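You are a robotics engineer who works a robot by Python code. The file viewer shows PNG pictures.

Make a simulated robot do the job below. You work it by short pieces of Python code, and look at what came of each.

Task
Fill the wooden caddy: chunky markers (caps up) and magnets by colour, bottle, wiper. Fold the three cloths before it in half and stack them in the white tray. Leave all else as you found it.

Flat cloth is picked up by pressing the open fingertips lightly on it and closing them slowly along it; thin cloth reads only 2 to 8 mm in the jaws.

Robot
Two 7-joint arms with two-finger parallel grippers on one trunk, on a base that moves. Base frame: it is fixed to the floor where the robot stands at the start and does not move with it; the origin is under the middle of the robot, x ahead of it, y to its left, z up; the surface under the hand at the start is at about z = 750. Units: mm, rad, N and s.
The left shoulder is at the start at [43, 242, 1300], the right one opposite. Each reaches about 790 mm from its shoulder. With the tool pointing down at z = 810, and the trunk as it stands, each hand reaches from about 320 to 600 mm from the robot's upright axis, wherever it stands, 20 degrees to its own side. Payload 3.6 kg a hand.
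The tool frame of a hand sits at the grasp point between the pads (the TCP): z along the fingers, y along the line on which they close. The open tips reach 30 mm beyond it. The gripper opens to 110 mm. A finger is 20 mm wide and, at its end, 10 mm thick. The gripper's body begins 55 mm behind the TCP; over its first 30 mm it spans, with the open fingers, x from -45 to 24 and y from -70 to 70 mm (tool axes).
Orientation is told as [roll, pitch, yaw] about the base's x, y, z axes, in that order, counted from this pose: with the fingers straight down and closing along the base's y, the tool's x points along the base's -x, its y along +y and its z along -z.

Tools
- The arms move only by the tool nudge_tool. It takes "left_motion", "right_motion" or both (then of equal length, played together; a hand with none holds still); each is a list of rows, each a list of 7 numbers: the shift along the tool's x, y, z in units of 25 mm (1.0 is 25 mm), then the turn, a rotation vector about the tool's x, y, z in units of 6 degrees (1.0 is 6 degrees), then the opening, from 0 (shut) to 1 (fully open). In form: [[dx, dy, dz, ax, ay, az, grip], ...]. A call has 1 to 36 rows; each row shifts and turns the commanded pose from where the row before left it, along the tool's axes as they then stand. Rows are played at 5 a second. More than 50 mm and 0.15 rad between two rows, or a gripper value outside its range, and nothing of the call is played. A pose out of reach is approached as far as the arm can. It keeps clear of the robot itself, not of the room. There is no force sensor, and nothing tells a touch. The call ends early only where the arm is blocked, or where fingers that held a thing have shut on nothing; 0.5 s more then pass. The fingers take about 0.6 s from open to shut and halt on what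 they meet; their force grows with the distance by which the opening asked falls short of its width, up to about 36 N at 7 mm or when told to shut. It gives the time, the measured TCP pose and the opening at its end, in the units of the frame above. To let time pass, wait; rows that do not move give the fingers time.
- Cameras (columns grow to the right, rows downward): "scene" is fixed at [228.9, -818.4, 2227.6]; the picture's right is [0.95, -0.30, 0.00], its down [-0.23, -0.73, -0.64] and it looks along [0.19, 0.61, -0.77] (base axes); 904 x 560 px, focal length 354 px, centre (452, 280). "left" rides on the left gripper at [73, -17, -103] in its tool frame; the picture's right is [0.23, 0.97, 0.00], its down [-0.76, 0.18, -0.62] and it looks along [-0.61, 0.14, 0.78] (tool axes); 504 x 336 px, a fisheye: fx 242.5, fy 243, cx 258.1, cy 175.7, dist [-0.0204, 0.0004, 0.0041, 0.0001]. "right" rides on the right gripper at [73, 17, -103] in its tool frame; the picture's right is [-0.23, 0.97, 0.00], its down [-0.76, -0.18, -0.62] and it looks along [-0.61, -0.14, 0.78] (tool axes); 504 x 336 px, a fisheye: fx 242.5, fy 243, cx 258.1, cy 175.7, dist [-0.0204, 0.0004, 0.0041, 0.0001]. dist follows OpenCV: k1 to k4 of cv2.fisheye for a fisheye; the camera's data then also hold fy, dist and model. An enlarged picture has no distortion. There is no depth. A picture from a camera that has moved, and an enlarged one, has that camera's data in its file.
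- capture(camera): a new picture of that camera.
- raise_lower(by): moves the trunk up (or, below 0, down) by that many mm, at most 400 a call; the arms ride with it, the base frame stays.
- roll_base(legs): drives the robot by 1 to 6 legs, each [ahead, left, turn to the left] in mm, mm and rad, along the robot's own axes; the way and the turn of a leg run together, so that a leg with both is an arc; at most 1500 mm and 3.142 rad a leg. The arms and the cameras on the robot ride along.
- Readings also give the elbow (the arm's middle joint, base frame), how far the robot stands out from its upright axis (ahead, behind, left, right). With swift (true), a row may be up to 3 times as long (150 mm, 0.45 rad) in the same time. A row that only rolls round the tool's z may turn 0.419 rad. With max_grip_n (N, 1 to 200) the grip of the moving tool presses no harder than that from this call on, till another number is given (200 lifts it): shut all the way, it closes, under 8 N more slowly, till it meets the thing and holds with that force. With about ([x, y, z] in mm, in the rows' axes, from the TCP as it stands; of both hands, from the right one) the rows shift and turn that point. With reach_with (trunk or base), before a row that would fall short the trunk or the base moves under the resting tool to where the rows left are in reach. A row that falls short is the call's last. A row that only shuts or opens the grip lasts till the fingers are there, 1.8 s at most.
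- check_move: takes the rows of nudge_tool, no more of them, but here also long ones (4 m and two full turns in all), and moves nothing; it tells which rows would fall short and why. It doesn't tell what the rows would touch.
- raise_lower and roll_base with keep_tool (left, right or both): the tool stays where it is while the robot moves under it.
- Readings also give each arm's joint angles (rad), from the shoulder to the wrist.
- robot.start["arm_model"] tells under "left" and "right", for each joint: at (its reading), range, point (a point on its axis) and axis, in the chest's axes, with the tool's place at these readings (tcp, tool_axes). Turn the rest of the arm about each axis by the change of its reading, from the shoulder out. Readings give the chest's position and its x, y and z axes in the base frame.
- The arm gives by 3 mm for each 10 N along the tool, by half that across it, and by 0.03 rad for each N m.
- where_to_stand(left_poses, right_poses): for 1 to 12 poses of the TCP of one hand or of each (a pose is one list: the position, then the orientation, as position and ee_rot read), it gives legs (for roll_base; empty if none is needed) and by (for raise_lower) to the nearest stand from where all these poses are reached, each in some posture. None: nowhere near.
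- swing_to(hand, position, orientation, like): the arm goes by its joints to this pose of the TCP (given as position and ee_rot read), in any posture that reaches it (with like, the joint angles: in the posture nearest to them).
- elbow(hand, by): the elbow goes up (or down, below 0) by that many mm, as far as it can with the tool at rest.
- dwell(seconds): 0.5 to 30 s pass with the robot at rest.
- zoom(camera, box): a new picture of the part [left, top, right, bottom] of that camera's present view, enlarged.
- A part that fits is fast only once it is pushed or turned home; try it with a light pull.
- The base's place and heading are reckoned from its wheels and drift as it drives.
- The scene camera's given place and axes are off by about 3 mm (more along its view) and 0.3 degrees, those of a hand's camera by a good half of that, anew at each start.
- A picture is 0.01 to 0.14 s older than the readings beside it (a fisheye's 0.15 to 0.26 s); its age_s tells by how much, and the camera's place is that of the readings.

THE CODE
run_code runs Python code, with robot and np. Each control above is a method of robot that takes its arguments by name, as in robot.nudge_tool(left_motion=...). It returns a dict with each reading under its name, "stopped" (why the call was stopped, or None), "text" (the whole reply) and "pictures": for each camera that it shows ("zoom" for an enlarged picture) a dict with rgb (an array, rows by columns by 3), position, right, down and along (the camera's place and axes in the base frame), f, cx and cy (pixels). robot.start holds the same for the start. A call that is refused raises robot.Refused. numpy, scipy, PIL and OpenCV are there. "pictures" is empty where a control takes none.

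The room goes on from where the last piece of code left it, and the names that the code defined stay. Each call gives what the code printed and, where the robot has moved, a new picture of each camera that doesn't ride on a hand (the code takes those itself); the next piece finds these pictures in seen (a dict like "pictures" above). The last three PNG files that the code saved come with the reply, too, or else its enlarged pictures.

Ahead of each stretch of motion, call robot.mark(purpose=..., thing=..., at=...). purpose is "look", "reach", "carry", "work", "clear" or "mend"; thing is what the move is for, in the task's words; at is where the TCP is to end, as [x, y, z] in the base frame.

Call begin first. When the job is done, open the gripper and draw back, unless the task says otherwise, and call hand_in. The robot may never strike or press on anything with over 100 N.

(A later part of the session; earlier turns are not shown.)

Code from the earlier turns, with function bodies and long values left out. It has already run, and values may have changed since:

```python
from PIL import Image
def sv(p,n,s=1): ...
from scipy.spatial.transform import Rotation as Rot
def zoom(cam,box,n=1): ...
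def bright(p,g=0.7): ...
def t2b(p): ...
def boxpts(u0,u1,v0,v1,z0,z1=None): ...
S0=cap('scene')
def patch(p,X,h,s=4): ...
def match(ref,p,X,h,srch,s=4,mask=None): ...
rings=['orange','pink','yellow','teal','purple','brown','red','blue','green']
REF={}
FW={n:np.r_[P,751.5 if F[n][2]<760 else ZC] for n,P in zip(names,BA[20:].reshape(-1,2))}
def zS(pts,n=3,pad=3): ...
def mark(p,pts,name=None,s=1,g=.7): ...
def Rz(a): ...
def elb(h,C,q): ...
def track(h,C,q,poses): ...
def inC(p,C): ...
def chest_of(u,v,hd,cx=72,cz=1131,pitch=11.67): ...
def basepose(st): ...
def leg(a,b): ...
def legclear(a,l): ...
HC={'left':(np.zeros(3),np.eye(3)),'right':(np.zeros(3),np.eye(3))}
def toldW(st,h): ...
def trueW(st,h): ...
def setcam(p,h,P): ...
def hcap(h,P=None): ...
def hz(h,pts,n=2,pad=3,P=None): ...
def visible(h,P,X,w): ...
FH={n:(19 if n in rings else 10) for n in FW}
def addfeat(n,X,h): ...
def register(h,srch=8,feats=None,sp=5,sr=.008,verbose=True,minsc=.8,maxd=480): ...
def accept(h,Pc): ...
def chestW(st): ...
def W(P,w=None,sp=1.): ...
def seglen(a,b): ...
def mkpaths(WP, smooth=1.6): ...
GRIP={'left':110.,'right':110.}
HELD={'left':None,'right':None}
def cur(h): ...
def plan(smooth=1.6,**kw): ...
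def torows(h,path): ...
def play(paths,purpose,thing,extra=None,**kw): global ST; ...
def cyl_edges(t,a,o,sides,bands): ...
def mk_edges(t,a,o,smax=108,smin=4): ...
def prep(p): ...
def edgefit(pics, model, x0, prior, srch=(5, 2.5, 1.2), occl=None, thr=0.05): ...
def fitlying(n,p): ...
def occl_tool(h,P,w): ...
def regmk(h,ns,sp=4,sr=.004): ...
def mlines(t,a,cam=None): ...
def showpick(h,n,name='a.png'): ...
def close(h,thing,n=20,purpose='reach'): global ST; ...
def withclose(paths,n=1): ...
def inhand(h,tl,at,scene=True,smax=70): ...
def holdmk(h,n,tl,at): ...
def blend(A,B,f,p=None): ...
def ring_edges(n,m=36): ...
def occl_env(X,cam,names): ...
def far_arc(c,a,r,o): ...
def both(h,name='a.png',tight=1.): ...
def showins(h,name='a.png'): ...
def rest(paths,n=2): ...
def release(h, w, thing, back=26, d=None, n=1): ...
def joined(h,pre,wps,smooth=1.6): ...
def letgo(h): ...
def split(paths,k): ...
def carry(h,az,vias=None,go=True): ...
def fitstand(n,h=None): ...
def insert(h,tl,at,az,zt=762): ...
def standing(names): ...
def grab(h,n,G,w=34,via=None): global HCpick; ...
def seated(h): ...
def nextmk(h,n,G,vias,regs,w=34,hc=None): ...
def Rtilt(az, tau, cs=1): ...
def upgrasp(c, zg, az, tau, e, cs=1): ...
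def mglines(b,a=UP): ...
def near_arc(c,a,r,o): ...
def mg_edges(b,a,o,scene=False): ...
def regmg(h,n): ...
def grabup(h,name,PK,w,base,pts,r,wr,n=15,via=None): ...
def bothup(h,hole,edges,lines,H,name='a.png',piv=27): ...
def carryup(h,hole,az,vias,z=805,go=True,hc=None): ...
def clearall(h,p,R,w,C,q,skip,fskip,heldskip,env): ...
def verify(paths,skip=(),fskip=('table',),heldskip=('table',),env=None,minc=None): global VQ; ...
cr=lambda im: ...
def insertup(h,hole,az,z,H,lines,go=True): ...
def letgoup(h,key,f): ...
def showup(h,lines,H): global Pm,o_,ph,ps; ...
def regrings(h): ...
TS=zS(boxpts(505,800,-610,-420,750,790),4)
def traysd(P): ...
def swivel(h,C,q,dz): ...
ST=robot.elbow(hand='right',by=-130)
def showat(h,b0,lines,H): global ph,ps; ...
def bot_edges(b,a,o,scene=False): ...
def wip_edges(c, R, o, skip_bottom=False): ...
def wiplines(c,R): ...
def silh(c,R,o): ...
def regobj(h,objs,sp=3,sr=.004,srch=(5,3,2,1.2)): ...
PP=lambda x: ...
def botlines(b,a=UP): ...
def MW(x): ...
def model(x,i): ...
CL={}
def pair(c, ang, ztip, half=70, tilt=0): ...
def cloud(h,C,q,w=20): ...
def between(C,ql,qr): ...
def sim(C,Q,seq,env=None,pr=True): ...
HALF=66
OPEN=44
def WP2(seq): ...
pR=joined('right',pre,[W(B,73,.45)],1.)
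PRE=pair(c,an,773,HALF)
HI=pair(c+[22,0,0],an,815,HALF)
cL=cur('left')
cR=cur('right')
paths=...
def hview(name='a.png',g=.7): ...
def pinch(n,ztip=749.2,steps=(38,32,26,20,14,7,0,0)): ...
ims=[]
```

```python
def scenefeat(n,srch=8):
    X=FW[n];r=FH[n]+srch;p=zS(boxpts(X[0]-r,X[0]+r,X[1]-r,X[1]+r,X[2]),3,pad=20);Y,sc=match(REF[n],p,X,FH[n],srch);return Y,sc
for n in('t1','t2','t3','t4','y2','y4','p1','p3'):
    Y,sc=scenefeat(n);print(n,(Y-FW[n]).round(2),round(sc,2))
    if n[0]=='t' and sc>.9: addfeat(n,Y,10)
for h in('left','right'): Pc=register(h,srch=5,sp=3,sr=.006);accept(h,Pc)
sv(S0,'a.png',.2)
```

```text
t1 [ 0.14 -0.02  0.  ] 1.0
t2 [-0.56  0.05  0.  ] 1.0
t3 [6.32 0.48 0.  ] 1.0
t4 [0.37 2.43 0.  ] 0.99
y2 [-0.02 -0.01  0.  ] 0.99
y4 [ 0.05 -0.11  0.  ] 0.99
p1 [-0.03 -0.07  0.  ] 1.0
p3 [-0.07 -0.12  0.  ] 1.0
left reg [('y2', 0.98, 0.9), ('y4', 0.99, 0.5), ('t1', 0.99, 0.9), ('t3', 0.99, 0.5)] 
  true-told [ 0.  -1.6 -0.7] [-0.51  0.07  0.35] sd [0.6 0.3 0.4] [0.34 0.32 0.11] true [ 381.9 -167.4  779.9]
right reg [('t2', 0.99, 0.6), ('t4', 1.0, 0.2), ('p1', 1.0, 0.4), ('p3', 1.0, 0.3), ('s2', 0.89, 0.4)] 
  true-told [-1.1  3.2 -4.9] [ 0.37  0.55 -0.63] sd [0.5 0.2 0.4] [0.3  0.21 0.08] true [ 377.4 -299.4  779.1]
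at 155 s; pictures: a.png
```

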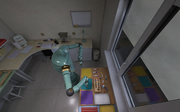

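```python
OPEN=60
l=(FW['t1']+FW['t3'])/2;r=(FW['t2']+FW['t4'])/2;d=l-r;CL['teal']=((l+r)/2+[1.5,0,0],np.degrees(np.arctan2(-d[0],d[1])));c,an=CL['teal'];print(c,an)
U=pair(c,an,757,HALF);D=pair(c,an,746.2,HALF)
paths={}
for h in('left','right'):
    cu=cur(h);paths[h]=[(*blend(cu,U[h],.6),0.),(*U[h],20.),(U[h][0]+[0,0,.3],U[h][1],45.),(*U[h],60.),(*blend(U[h],D[h],.4),60.),(*blend(U[h],D[h],.7),60.),(*blend(U[h],D[h],.9),60.),(*D[h],60.),(*D[h],60.),(*D[h],60.)]
if verify(paths): play(paths,'mend','teal cloth')
ims=[]
for h in('left','right'):
    Pc=register(h,srch=5,sp=3,sr=.006)
    P=trueW(ST,h);t=P[0]+P[1][:,2]*30
    ims.append(mark(hz(h,[t+[45,12,0],t-[45,12,0],t+[45,-12,0],t-[45,-12,0]],4,pad=6),[],None,1.4,.5))
Image.fromarray(np.hstack(ims)).save('a.png')
```

```text
[ 380.659 -232.012  751.5  ] -3.2269245801834177
left 10 rows; clear [] tips z 746.2 marg 0.13 q [ 1.67  0.34 -2.17  2.36  1.44 -1.44  1.12] elbow [ 550.   42. 1080.]
right 10 rows; clear [] tips z 746.2 marg 0.26 q [ 1.42  0.32 -1.89  2.23  1.58 -1.75  0.84] elbow [ 422. -580. 1014.]
every row is in reach
left t 157.8 stopped None err [-0.2  0.4  3.4] [ 0.01  0.04 -0.17] w 59.7 q [ 1.68  0.34 -2.17  2.37  1.45 -1.45  1.12] elb [ 551.   42. 1085.] chest z 1131.7
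right t 157.8 stopped None err [0.1 0.3 2.7] [ 0.04 -0.24 -0.04] w 59.4 q [ 1.45  0.32 -1.89  2.25  1.6  -1.76  0.86] elb [ 425. -581. 1022.] chest z 1131.7
left reg [('y2', 0.98, 0.9), ('y4', 0.99, 0.7), ('t1', 0.99, 0.9), ('t3', 0.99, 0.7)] 
  true-told [ 0.2 -1.6 -0.9] [-0.57  0.05  0.3 ] sd [0.6 0.3 0.4] [0.34 0.32 0.12] true [ 384.3 -165.8  779.4]
right reg [('t2', 0.99, 0.7), ('t4', 1.0, 0.1), ('p1', 1.0, 0.5), ('s2', 0.89, 0.4)] 
  true-told [-0.9  3.2 -5.1] [ 0.32  0.61 -0.72] sd [0.5 0.2 0.4] [0.3  0.22 0.11] true [ 377.3 -297.6  778.7]
at 158 s; pictures: scene, a.png
```

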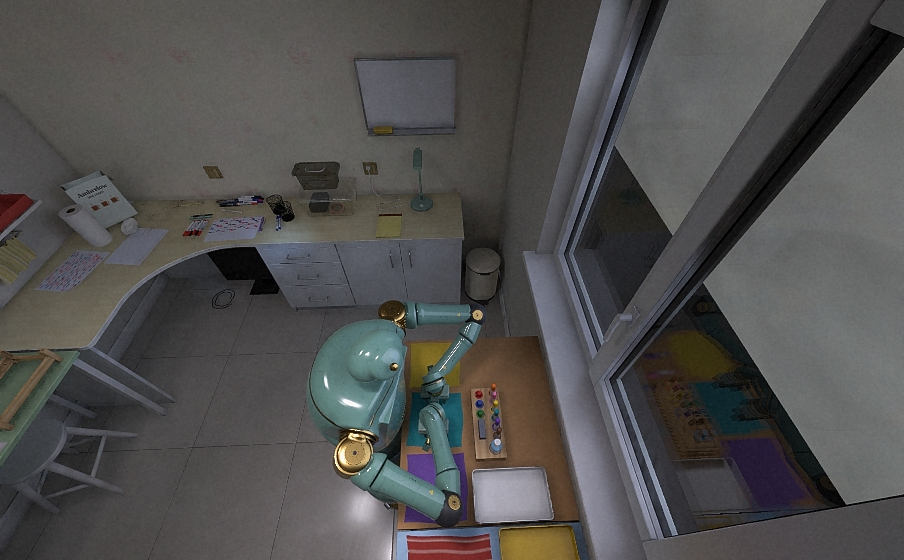

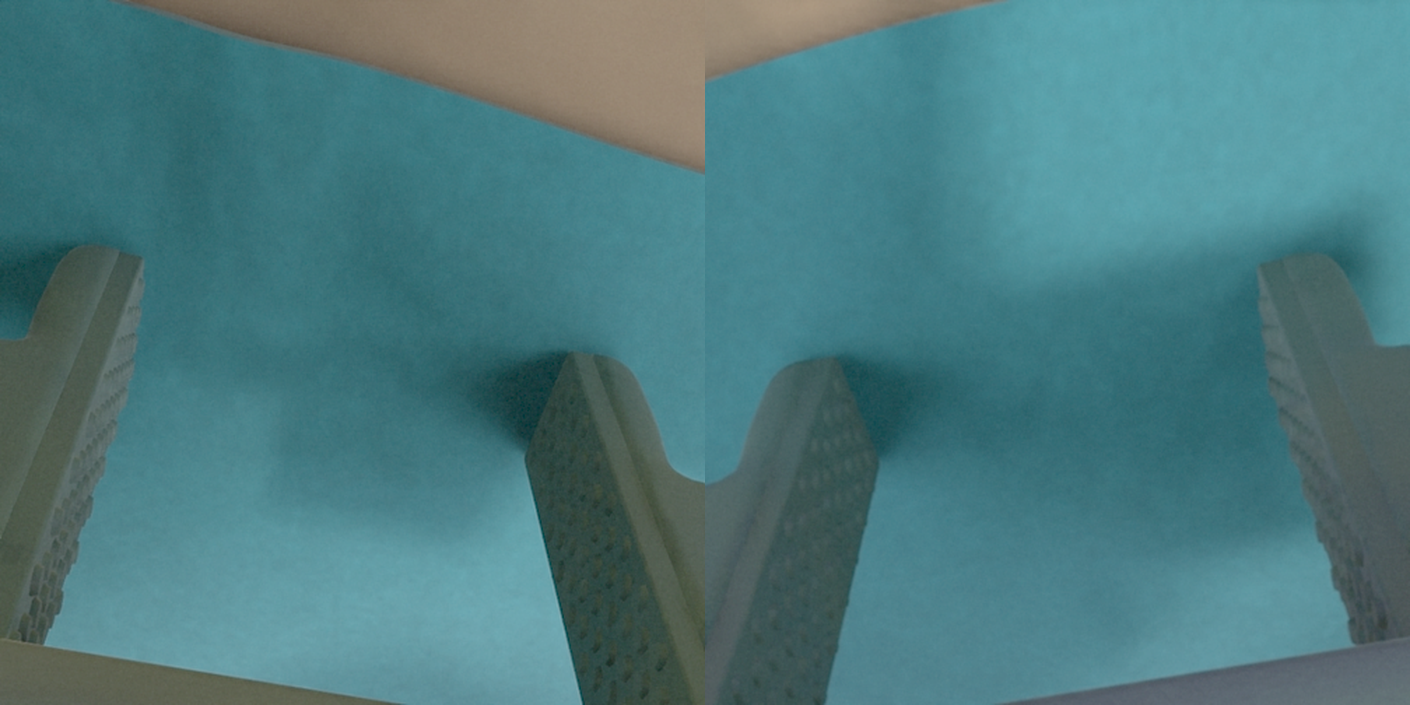

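```python
def squeeze(thing,w0,dz=(1.,.6),step=5.,drift=.08,purpose='reach'):
    global ST
    rows=[[0,0,d/25,0,0,0,w0/110] for d in dz]+[[0,0,drift/25,0,0,0,float(w)/110] for w in np.arange(w0-step,0,-step)]+[[0,0,drift/25,0,0,0,0.],[0,0,0,0,0,0,0.],[0,0,0,0,0,0,0.]]
    robot.mark(purpose=purpose,thing=thing,at=list(map(float,ST['left_position'])))
    t0=ST['time_s'];ST=robot.nudge_tool(left_motion=rows,right_motion=rows);GRIP.update(left=0.,right=0.)
    print(len(rows),'rows',round(ST['time_s']-t0,1),'s',ST['stopped'],[(ST[h+'_gripper_width'],trueW(ST,h)[0].round(1)) for h in('left','right')])
squeeze('teal cloth',60.)
hview();sv(bright(zS(boxpts(255,505,-370,-100,750))),'b.png',1.3)
```

```text
16 rows 8.9 s None [(6.6, array([ 382.2, -165.8,  779.5])), (7.2, array([ 375.3, -297.3,  779. ]))]
at 167 s; pictures: scene, a.png, b.png
```

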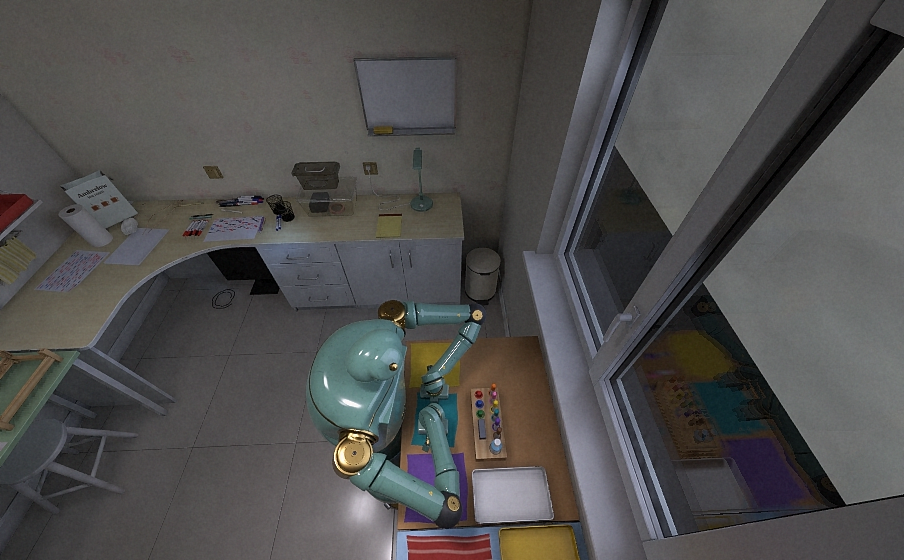

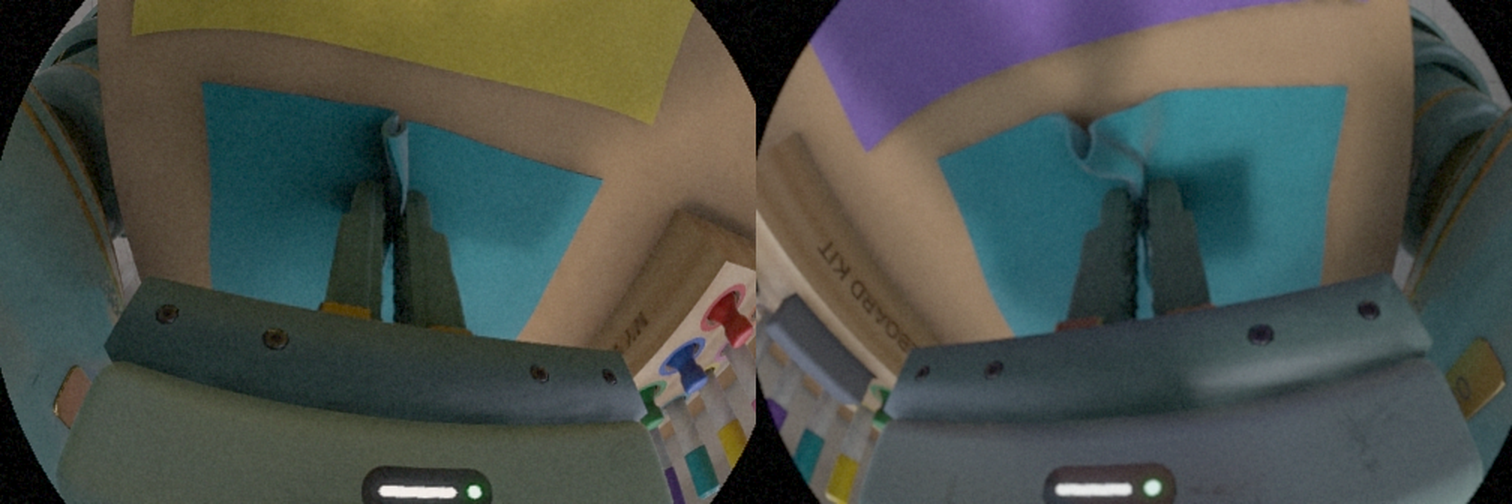

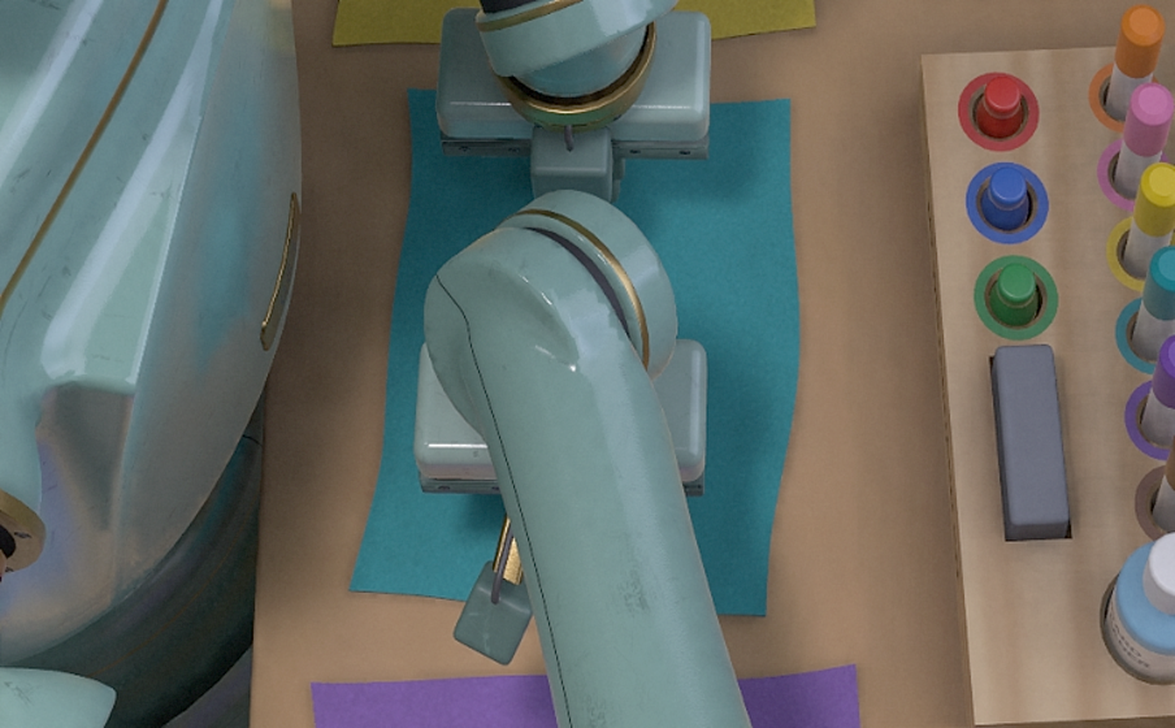

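```python
def lift(n,fw=(14,68),z=(808,888)):
    cu={h:cur(h) for h in('left','right')}
    c=(cu['left'][0]+cu['right'][0])/2;an=CL[n][1];f=Rz(an)@[1,0,0]
    wp={h:[W((cu[h][0]+[0,0,14],cu[h][1]),0,.3)]+[W((np.r_[(cu[h][0]+f*a)[:2],b+30],cu[h][1]),0,s) for a,b,s in zip(fw,z,(.45,.6))] for h in cu}
    paths=rest(plan(**wp))
    if verify(paths): play(paths,'work',n+' cloth')
lift('teal');hview();sv(bright(zS(boxpts(300,540,-370,-100,750,900))),'b.png',1.3)
Q1={h:np.array(ST[h+'_joint angles']) for h in('left','right')}
for S in((105,-335,-27),(105,-345,-24),(108,-320,-30)):
    print(S,legclear(basepose(ST),leg(basepose(ST),S))[0].round());CS=chest_of(*S)
    sim(CS,Q1,[('turn',pair([540,-460],-65,890,HALF)),('over',pair([645,-445],-90,875,HALF)),('down',pair([645,-550],-90,765,HALF,tilt=0))])
```

```text
left 11 rows; clear [] tips z 753.4 marg 0.07 q [ 2.07  0.5  -1.94  2.37  2.02 -1.45  0.78] elbow [ 534.   92. 1203.]
right 11 rows; clear [] tips z 753.0 marg 0.22 q [ 1.78  0.35 -1.65  2.19  2.09 -1.8   0.7 ] elbow [ 438. -592. 1128.]
every row is in reach
left t 169.1 stopped None err [ 2.6 -0.  -6.2] [ 0.46 -0.03  0.11] w 2.7 q [ 2.07  0.49 -1.95  2.37  2.01 -1.46  0.79] elb [ 537.   88. 1202.] chest z 1130.8
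right t 169.1 stopped None err [ 1.6  0.6 -5.5] [-0.8   0.04 -0.23] w 4.2 q [ 1.78  0.35 -1.65  2.19  2.1  -1.83  0.72] elb [ 441. -591. 1127.] chest z 1130.8
(105, -335, -27) 59.0
turn | l m0.21 [ 1.9  0.6 -1.8  1.9  2.1 -1.7 -0.5] (31.6, 'sbottle') ez1155 | r m0.38 [ 1.9  0.1 -1.7  1.8  2.1 -1.7  1.3] (110.1, 'tray') ez1152 | gap 32.0
over | l m0.72 [ 1.8  0.5 -1.7  1.4  2.1 -1.8 -1.3] (27.6, 'sill') ez1120 | r m0.22 [ 1.8 -0.2 -1.8  1.2  2.2 -1.7  1.4] (46.7, 'sbottle') ez1138 | gap 32.0
down | l m0.44 [ 1.5  0.  -1.6  0.7  2.  -1.6 -1.6] (26.1, 'tray') ez1053 | r m0.26 [ 1.6  0.  -1.8  1.2  1.9 -1.5  1.2] (26.1, 'tray') ez1069 | gap 29.0
(105, -345, -24) 48.0
turn | l m0.21 [ 1.9  0.6 -1.8  1.8  2.1 -1.7 -0.5] (31.6, 'sbottle') ez1154 | r m0.38 [ 1.9  0.2 -1.7  1.9  2.1 -1.7  1.3] (110.1, 'tray') ez1155 | gap 32.0
over | l m0.72 [ 1.7  0.5 -1.6  1.3  2.1 -1.8 -1.3] (27.6, 'sill') ez1117 | r m0.27 [ 1.8 -0.1 -1.8  1.3  2.2 -1.7  1.5] (46.7, 'sbottle') ez1142 | gap 32.0
down | l m0.35 [ 1.5 -0.  -1.6  0.6  1.9 -1.6 -1.6] (26.1, 'tray') ez1051 | r m0.31 [ 1.6  0.1 -1.8  1.3  1.9 -1.5  1.3] (26.1, 'tray') ez1073 | gap 24.7
(108, -320, -30) 63.0
turn | l m0.20 [ 1.9  0.6 -1.8  1.9  2.1 -1.7 -0.5] (31.6, 'sbottle') ez1157 | r m0.40 [ 1.9  0.1 -1.7  1.8  2.1 -1.7  1.2] (110.1, 'tray') ez1150 | gap 32.0
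over | l m0.72 [ 1.8  0.6 -1.7  1.4  2.1 -1.8 -1.2] (27.6, 'sill') ez1123 | r m0.19 [ 1.8 -0.2 -1.7  1.2  2.2 -1.7  1.4] (46.7, 'sbottle') ez1135 | gap 32.0
down | l m0.51 [ 1.5  0.1 -1.6  0.7  2.  -1.6 -1.5] (26.1, 'tray') ez1054 | r m0.23 [ 1.6 -0.  -1.8  1.2  1.9 -1.5  1.1] (26.1, 'tray') ez1064 | gap 31.2
at 170 s; pictures: scene, a.png, b.png
```

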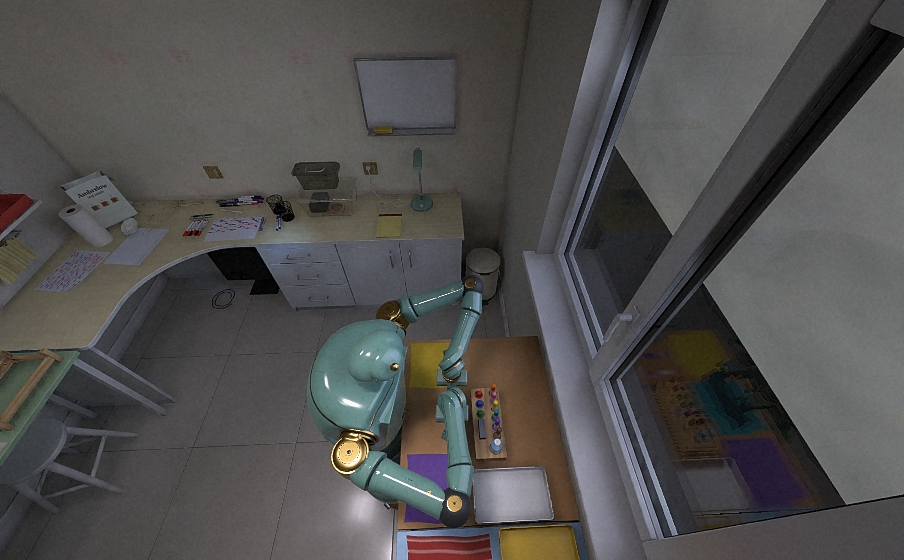

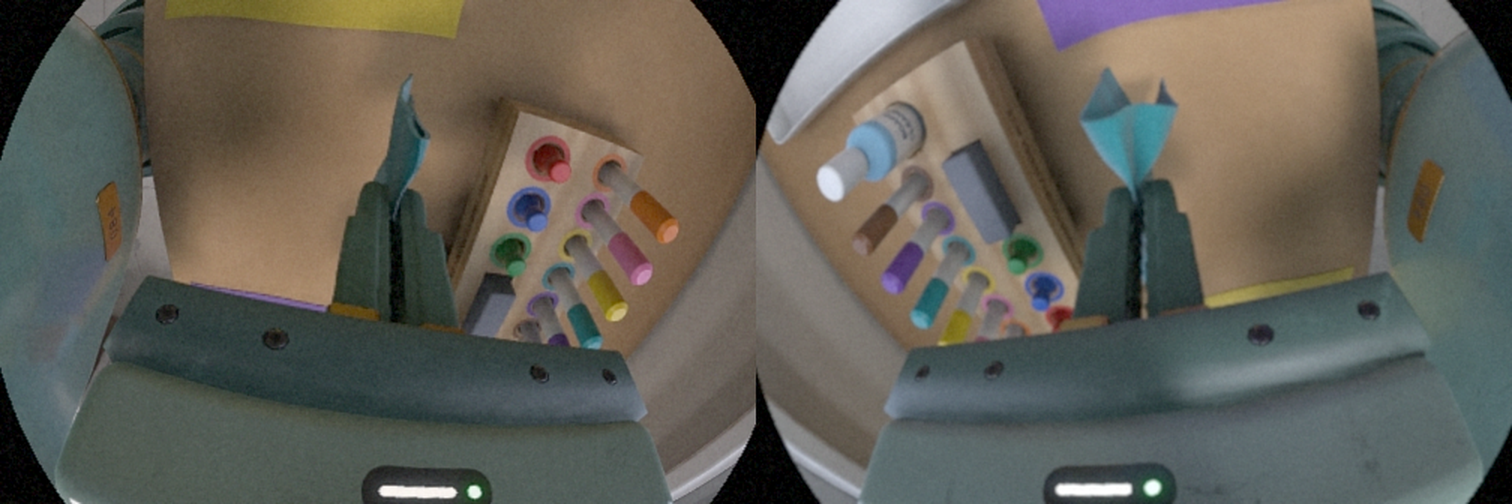

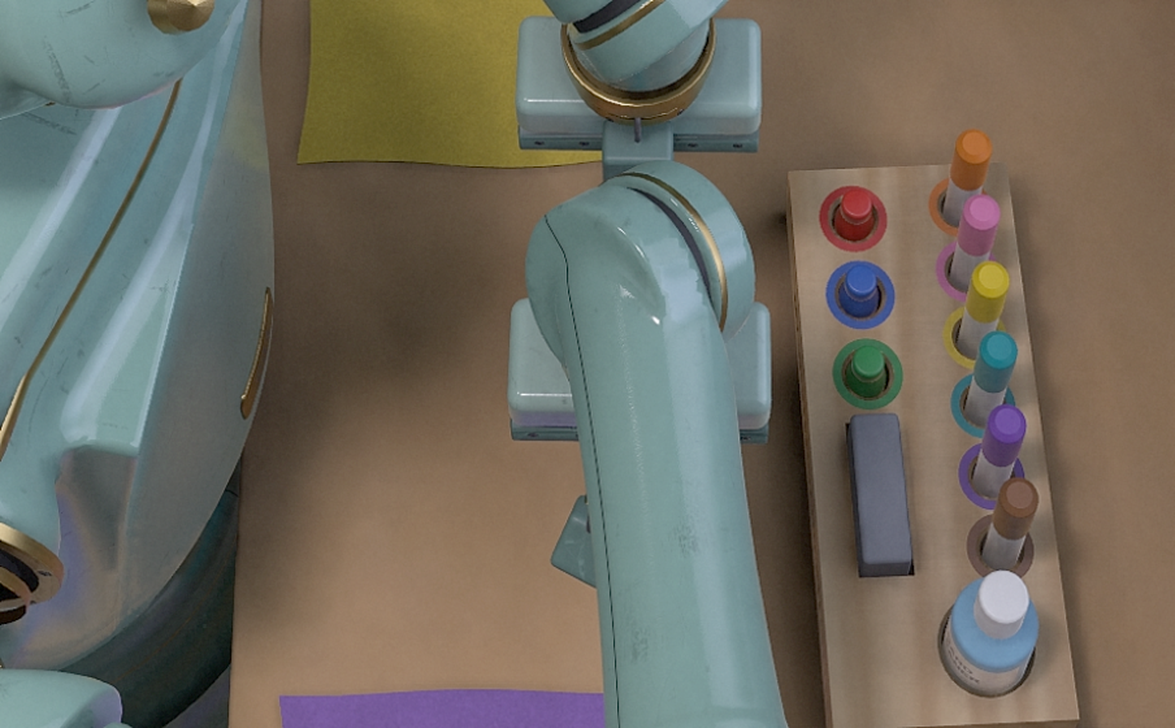

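```python
def ends(name='a.png',dz=95):
    ims=[]
    for h in('left','right'):
        P=trueW(ST,h);pts=np.array([[0,30,20],[0,-30,20],[55,30,30],[55,-30,30],[55,0,30+dz]],float)@P[1].T+P[0]
        ims.append(mark(hz(h,pts,4,pad=4),[],None,1.45,.55))
    Image.fromarray(np.hstack(ims)).save(name)
ends()
sv(bright(zoom('scene',[640,340,800,460],4),.45),'b.png',1.3)
```

```text
at 170 s; pictures: a.png, b.png
```

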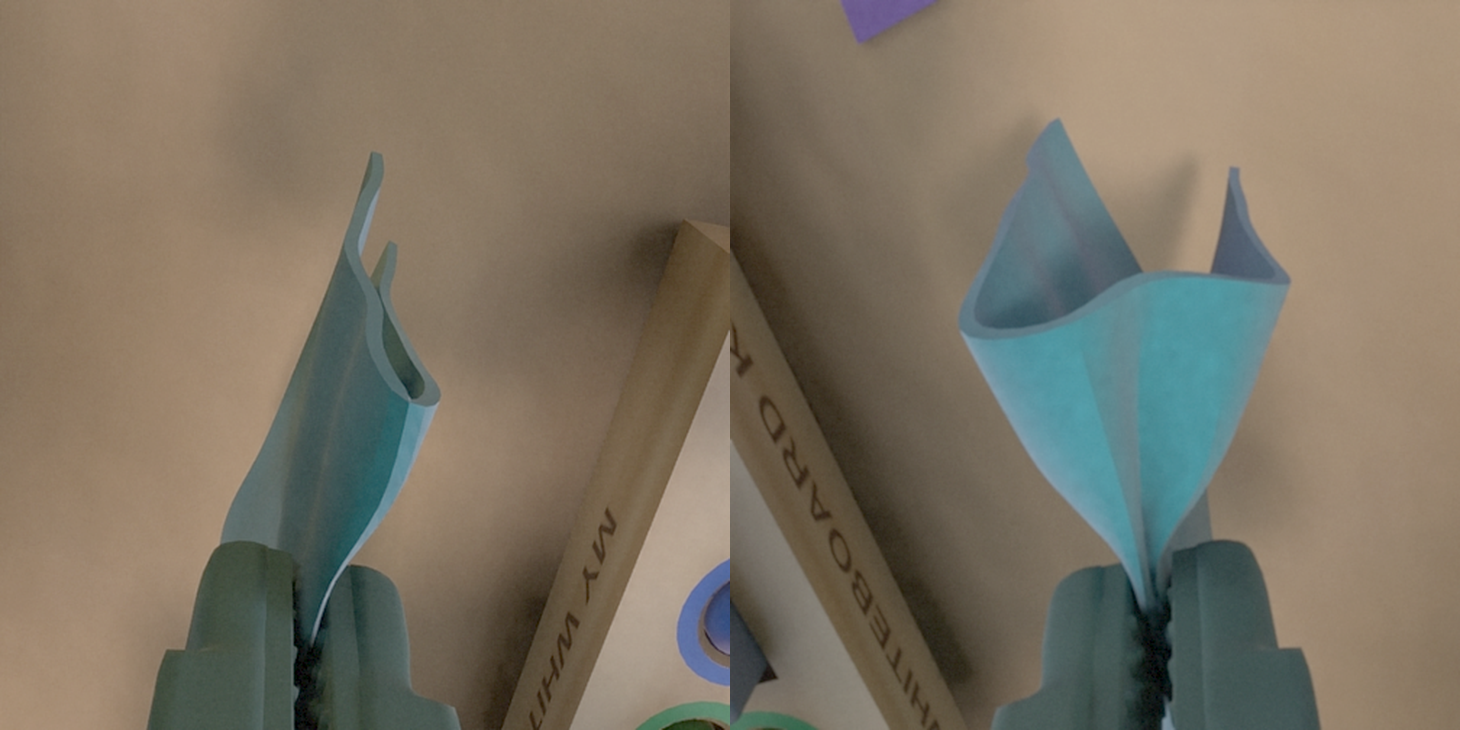

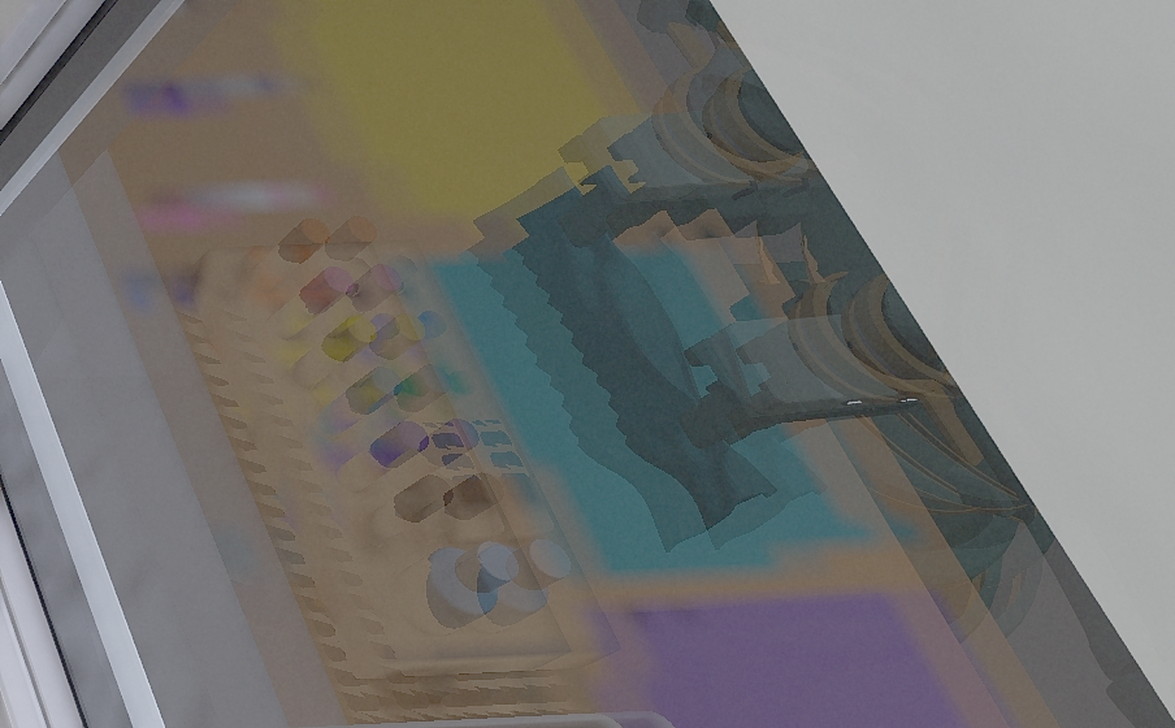

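```python
for n in('t1','t2','t3','t4'): FW.pop(n)
for n in rings: REF[n+'_']=None
for n,X in dict(k1=(518,-440),k2=(777,-440),k3=(518,-593),k4=(777,-593)).items(): 
    X=np.r_[X,780.];FW[n]=X;FH[n]=11;REF[n]=patch(TS,X,11)
SP=(105,-335,-27)
def drive(legs,purpose,thing,at):
    global ST
    robot.mark(purpose=purpose,thing=thing,at=list(map(float,t2b(at))))
    ST=robot.roll_base(legs=legs);print('base',basepose(ST).round(1),ST['stopped'],ST['time_s'],[(ST[h+'_gripper_width'],trueW(ST,h)[0].round()) for h in('left','right')])
drive([leg(basepose(ST),SP)],'carry','teal cloth',[450,-410,912])
FE=[n for n in FW if n not in rings]
for h in('left','right'):
    Pc=register(h,srch=14,sp=6,sr=.01,feats=FE)
    if Pc: accept(h,Pc)
hview()
```

```text
base [ 104.2 -338.9  -26.9] None 172.0 [(2.7, array([ 444., -405.,  911.])), (4.2, array([ 397., -528.,  912.]))]
left reg [('p1', 1.0, 1.2), ('p3', 0.99, 0.5), ('s2', 0.88, 0.4), ('k2', 0.97, 0.3)] 
  true-told [ 0.3 -2.2 -0.5] [-0.17  0.54  0.35] sd [0.6 1.3 0.5] [0.52 0.15 0.09] true [ 444.4 -405.8  911.6]
right reg [('p2', 0.99, 0.3), ('p3', 0.99, 0.1), ('k4', 0.83, 0.2)] 
  true-told [ 2.8  4.1 -3.7] [ 0.5   1.03 -0.64] sd [0.6 1.7 0.9] [0.54 0.21 0.1 ] true [ 401.1 -527.1  913.3]
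at 172 s; pictures: scene, a.png
```

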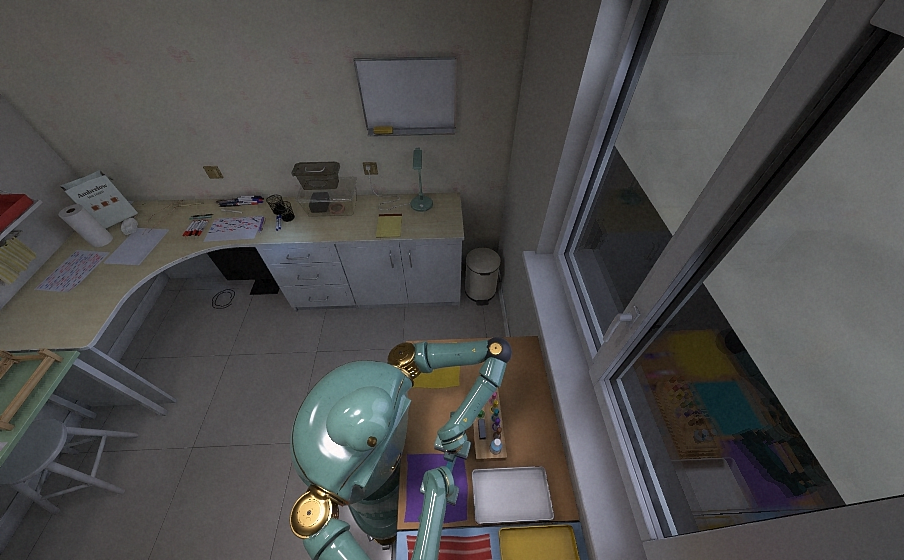

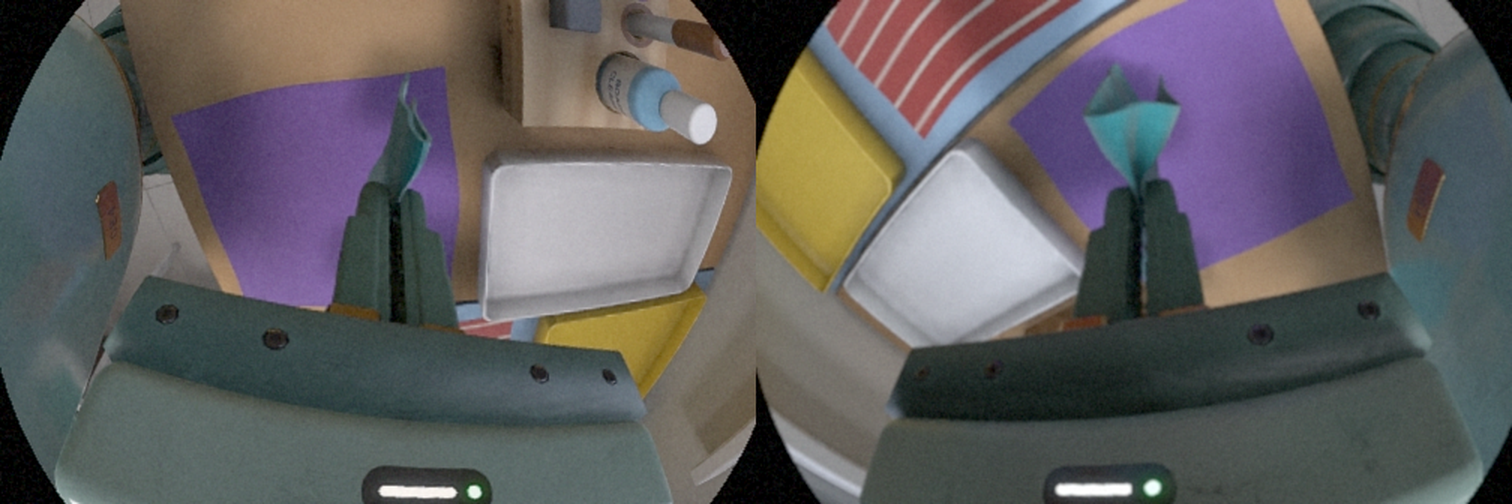

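```python
def pairnow():
    a,b=cur('left'),cur('right');d=a[0]-b[0];return (a[0]+b[0])/2,np.degrees(np.arctan2(-d[0],d[1])),np.linalg.norm(d)/2
def swing(thing,half,end=(646,-448),ztip=876,zmid=888,bulge=(0,-22),go=True):
    c,an,hf=pairnow();seq=[]
    for f in(.2,.4,.6,.8,1.):
        g=min(1,f*1.15);cc=c[:2]+(np.array(end)-c[:2])*f+np.array(bulge)*np.sin(np.pi*f)
        seq.append((pair(cc,an+(-90-an)*g,zmid if f<.9 else ztip,hf+(half-hf)*f),0,.55))
    paths=rest(plan(**WP2(seq)),3)
    # the hanging cloth as a held shape
    for h in paths: HELD[h]=dict(w=3,pts=np.array([[x,0,z] for x in np.linspace(-half,109-half,8) for z in(40,70,100,120)],float),r=3)
    ok=verify(paths,minc=4);print('gap',min(between(chestW(ST),a,b) for a,b in zip(VQ['left'],VQ['right'])))
    for h in paths: HELD[h]=None
    if ok and go: play(paths,'carry',thing);return True
if swing('teal cloth',65.5):
    for h in('left','right'):
        Pc=register(h,srch=8,sp=3,sr=.006,feats=FE,minsc=.7)
    hview();ends('b.png');sv(bright(zS(boxpts(500,800,-610,-400,750,900))),'c.png',1.3)
```

```text
left 22 rows; clear [(-1.2, 'held:caddy', 4), (7.3, 'held:tray', 21), (21.5, 'held:sbottle', 7), (27.9, 'sill', 18)] tips z 876.0 marg 0.17 q [ 1.75  0.53 -1.64  1.36  2.13 -1.8  -1.27] elbow [ 609. -178. 1120.]
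TOO CLOSE
right 22 rows; clear [(7.3, 'held:tray', 21)] tips z 876.0 marg 0.21 q [ 1.81 -0.19 -1.73  1.21  2.19 -1.72  1.45] elbow [ 384. -657. 1133.]
every row is in reach
gap 28.1
at 173 s; pictures: scene
```

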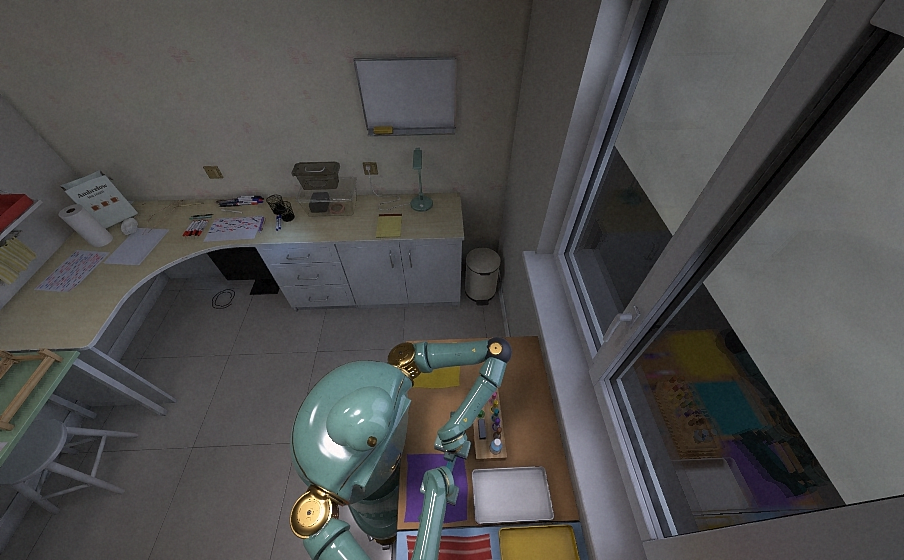

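```python
if swing('teal cloth',65.5,zmid=900,bulge=(-8,-36),ztip=878):
    for h in('left','right'):
        Pc=register(h,srch=8,sp=3,sr=.006,feats=FE,minsc=.7)
    hview();ends('b.png');sv(bright(zS(boxpts(500,800,-610,-400,750,900))),'c.png',1.3)
```

```text
left 23 rows; clear [(8.4, 'held:tray', 19), (10.5, 'held:caddy', 4), (29.4, 'sill', 22), (36.0, 'held:sbottle', 7)] tips z 878.0 marg 0.17 q [ 1.75  0.53 -1.62  1.36  2.13 -1.82 -1.26] elbow [ 609. -178. 1117.]
right 23 rows; clear [(8.4, 'held:tray', 19)] tips z 878.0 marg 0.21 q [ 1.82 -0.19 -1.73  1.22  2.2  -1.71  1.44] elbow [ 384. -657. 1136.]
every row is in reach
gap 28.0
left t 178.3 stopped None err [-0.2  0.5  0.6] [-0.06 -0.15  0.19] w 2.7 q [ 1.74  0.53 -1.61  1.39  2.12 -1.83 -1.25] elb [ 609. -174. 1117.] chest z 1130.7
right t 178.3 stopped None err [-0.3  1.1  0.1] [-0.07 -0.06  0.31] w 4.2 q [ 1.86 -0.17 -1.76  1.27  2.2  -1.67  1.44] elb [ 382. -662. 1147.] chest z 1130.7
left reg [('k2', 0.97, 0.1)] 
  true-told [-0.7 -4.  -0.5] [-0.21  0.56  0.33] sd [0.8 0.9 3. ] [0.34 0.34 0.34] true [ 710.3 -449.3  908.6]
right reg [('p2', 1.0, 0.5), ('c4', 0.89, 3.2), ('s2', 0.89, 0.7), ('s3', 0.82, 1.5), ('k1', 0.96, 0.8)] 
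  true-told [ 3.6  1.  -5.6] [ 0.91  0.91 -0.5 ] sd [0.8 0.9 0.7] [0.33 0.35 0.13] true [ 581.  -450.   906.2]
at 178 s; pictures: scene, a.png, b.png, c.png
```

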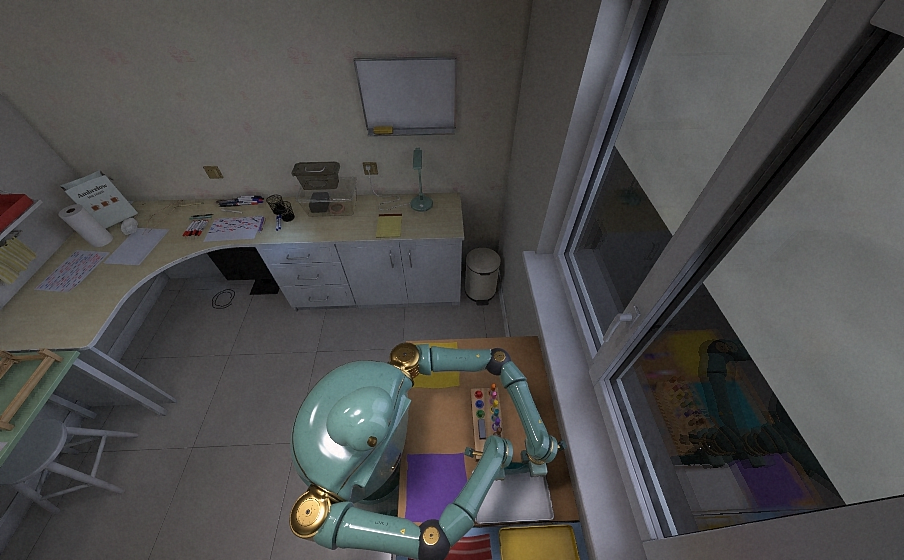

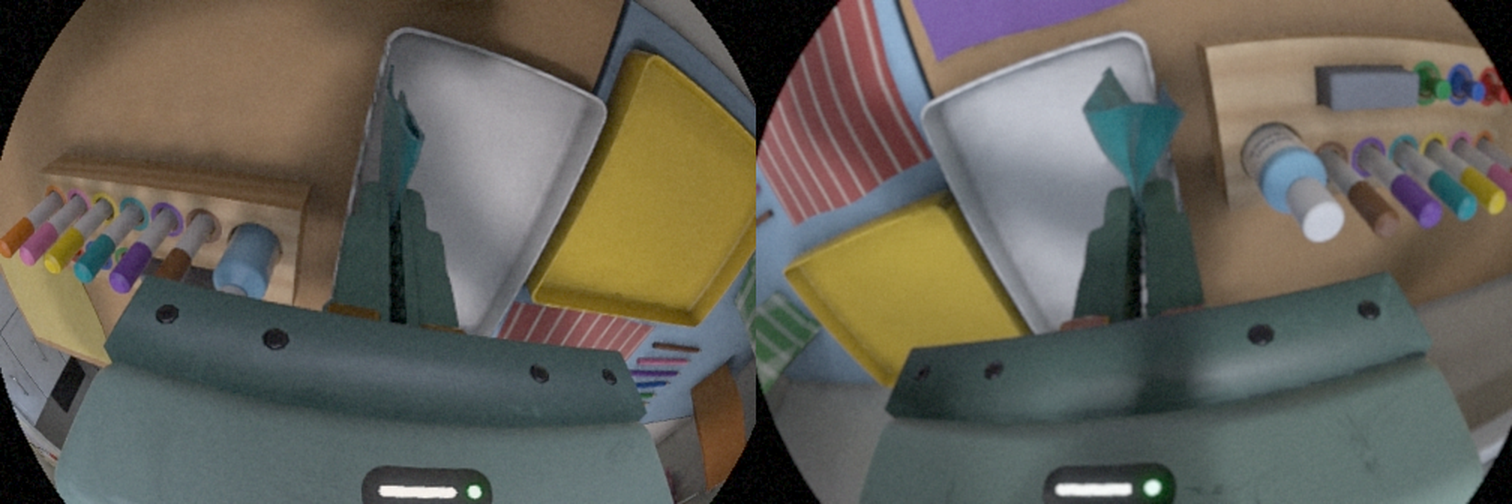

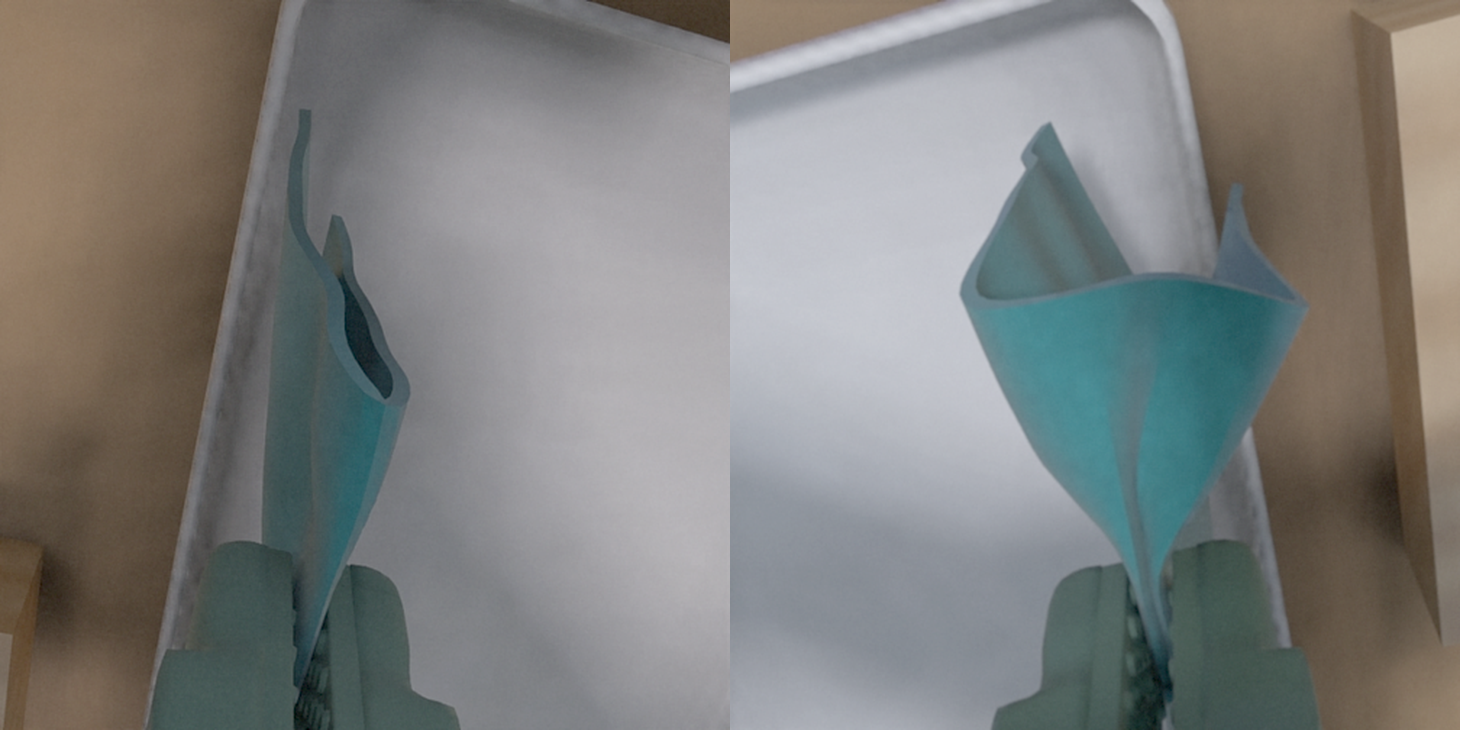

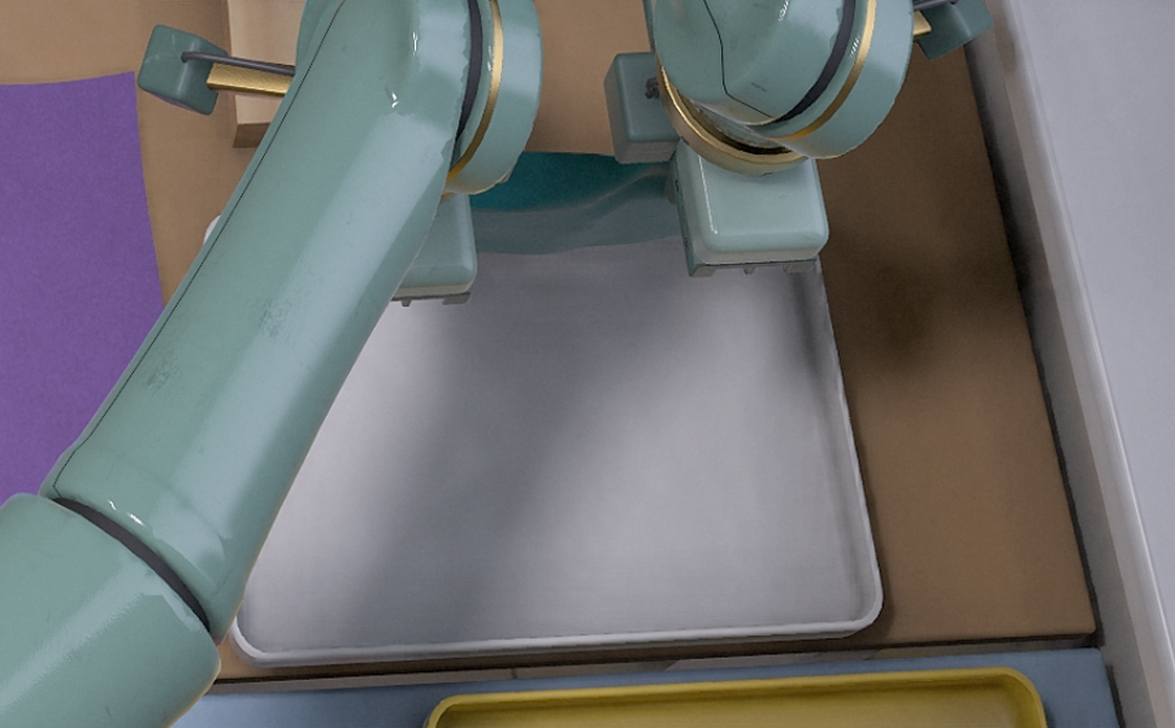

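```python
HC['left']=(np.array([-.5,-4.,1.5]),Rot.from_rotvec(np.radians([-.25,.2,.35])).as_matrix())
HC['right']=(np.array([3.6,1.,-5.6]),Rot.from_rotvec(np.radians([.7,.8,-.5])).as_matrix())
HCtray=dict(HC)
def laydown(thing,half,uc,floor,vend=-547,L=87,tilt=0,go=True):
    pts=[(vend+99,floor+L+8,.4),(vend+88,floor+L-6,.25),(vend+68,floor+L-20,.3),(vend+34,floor+40,.3),(vend+8,floor+16,.3),(vend,floor+10,.15)]
    seq=[(pair([uc,v],-90,z,half,tilt*min(1,i/4)),0,s) for i,(v,z,s) in enumerate(pts)]
    paths=rest(plan(**WP2(seq)))
    ok=verify(paths);print('gap',min(between(chestW(ST),a,b) for a,b in zip(VQ['left'],VQ['right'])))
    if ok and go: play(paths,'carry',thing);return True
print(pairnow())
if laydown('teal cloth',65.5,646,751.5):
    hview();sv(bright(zS(boxpts(500,800,-610,-420,750,800))),'c.png',1.3)
    def ends2(name='b.png'):
        ims=[]
        for h in('left','right'):
            P=trueW(ST,h);t=P[0]+P[1][:,2]*38;s=1 if h=='left' else -1
            ims.append(mark(hz(h,[t+[s*60,95,0],t+[s*60,-45,0],t+[0,95,0],t+[0,-45,0]],3,pad=4),[],None,1.45,.6))
        Image.fromarray(np.hstack(ims)).save(name)
    ends2()
```

```text
(array([ 645.754, -449.617,  908.4  ]), np.float64(-89.66978344959901), np.float64(64.80636566105538))
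left 17 rows; clear [(19.5, 'sill', 3), (36.5, 'tray', 14)] tips z 761.5 marg 0.48 q [ 1.52  0.08 -1.59  0.71  1.92 -1.62 -1.54] elbow [ 564. -307. 1047.]
right 17 rows; clear [(36.5, 'tray', 14)] tips z 761.5 marg 0.22 q [ 1.59  0.02 -1.8   1.21  1.93 -1.53  1.21] elbow [ 360. -715. 1064.]
every row is in reach
gap 28.8
left t 182.0 stopped None err [-0.9 -0.2  0.3] [ 0.04  0.2  -0.21] w 2.7 q [ 1.51  0.09 -1.57  0.74  1.9  -1.63 -1.53] elb [ 566. -301. 1045.] chest z 1130.7
right t 182.0 stopped None err [-0.5 -0.5 -0.1] [ 0.07 -0.   -0.06] w 4.2 q [ 1.63  0.04 -1.84  1.27  1.93 -1.5   1.23] elb [ 359. -721. 1075.] chest z 1130.7
at 182 s; pictures: scene, a.png, c.png, b.png
```

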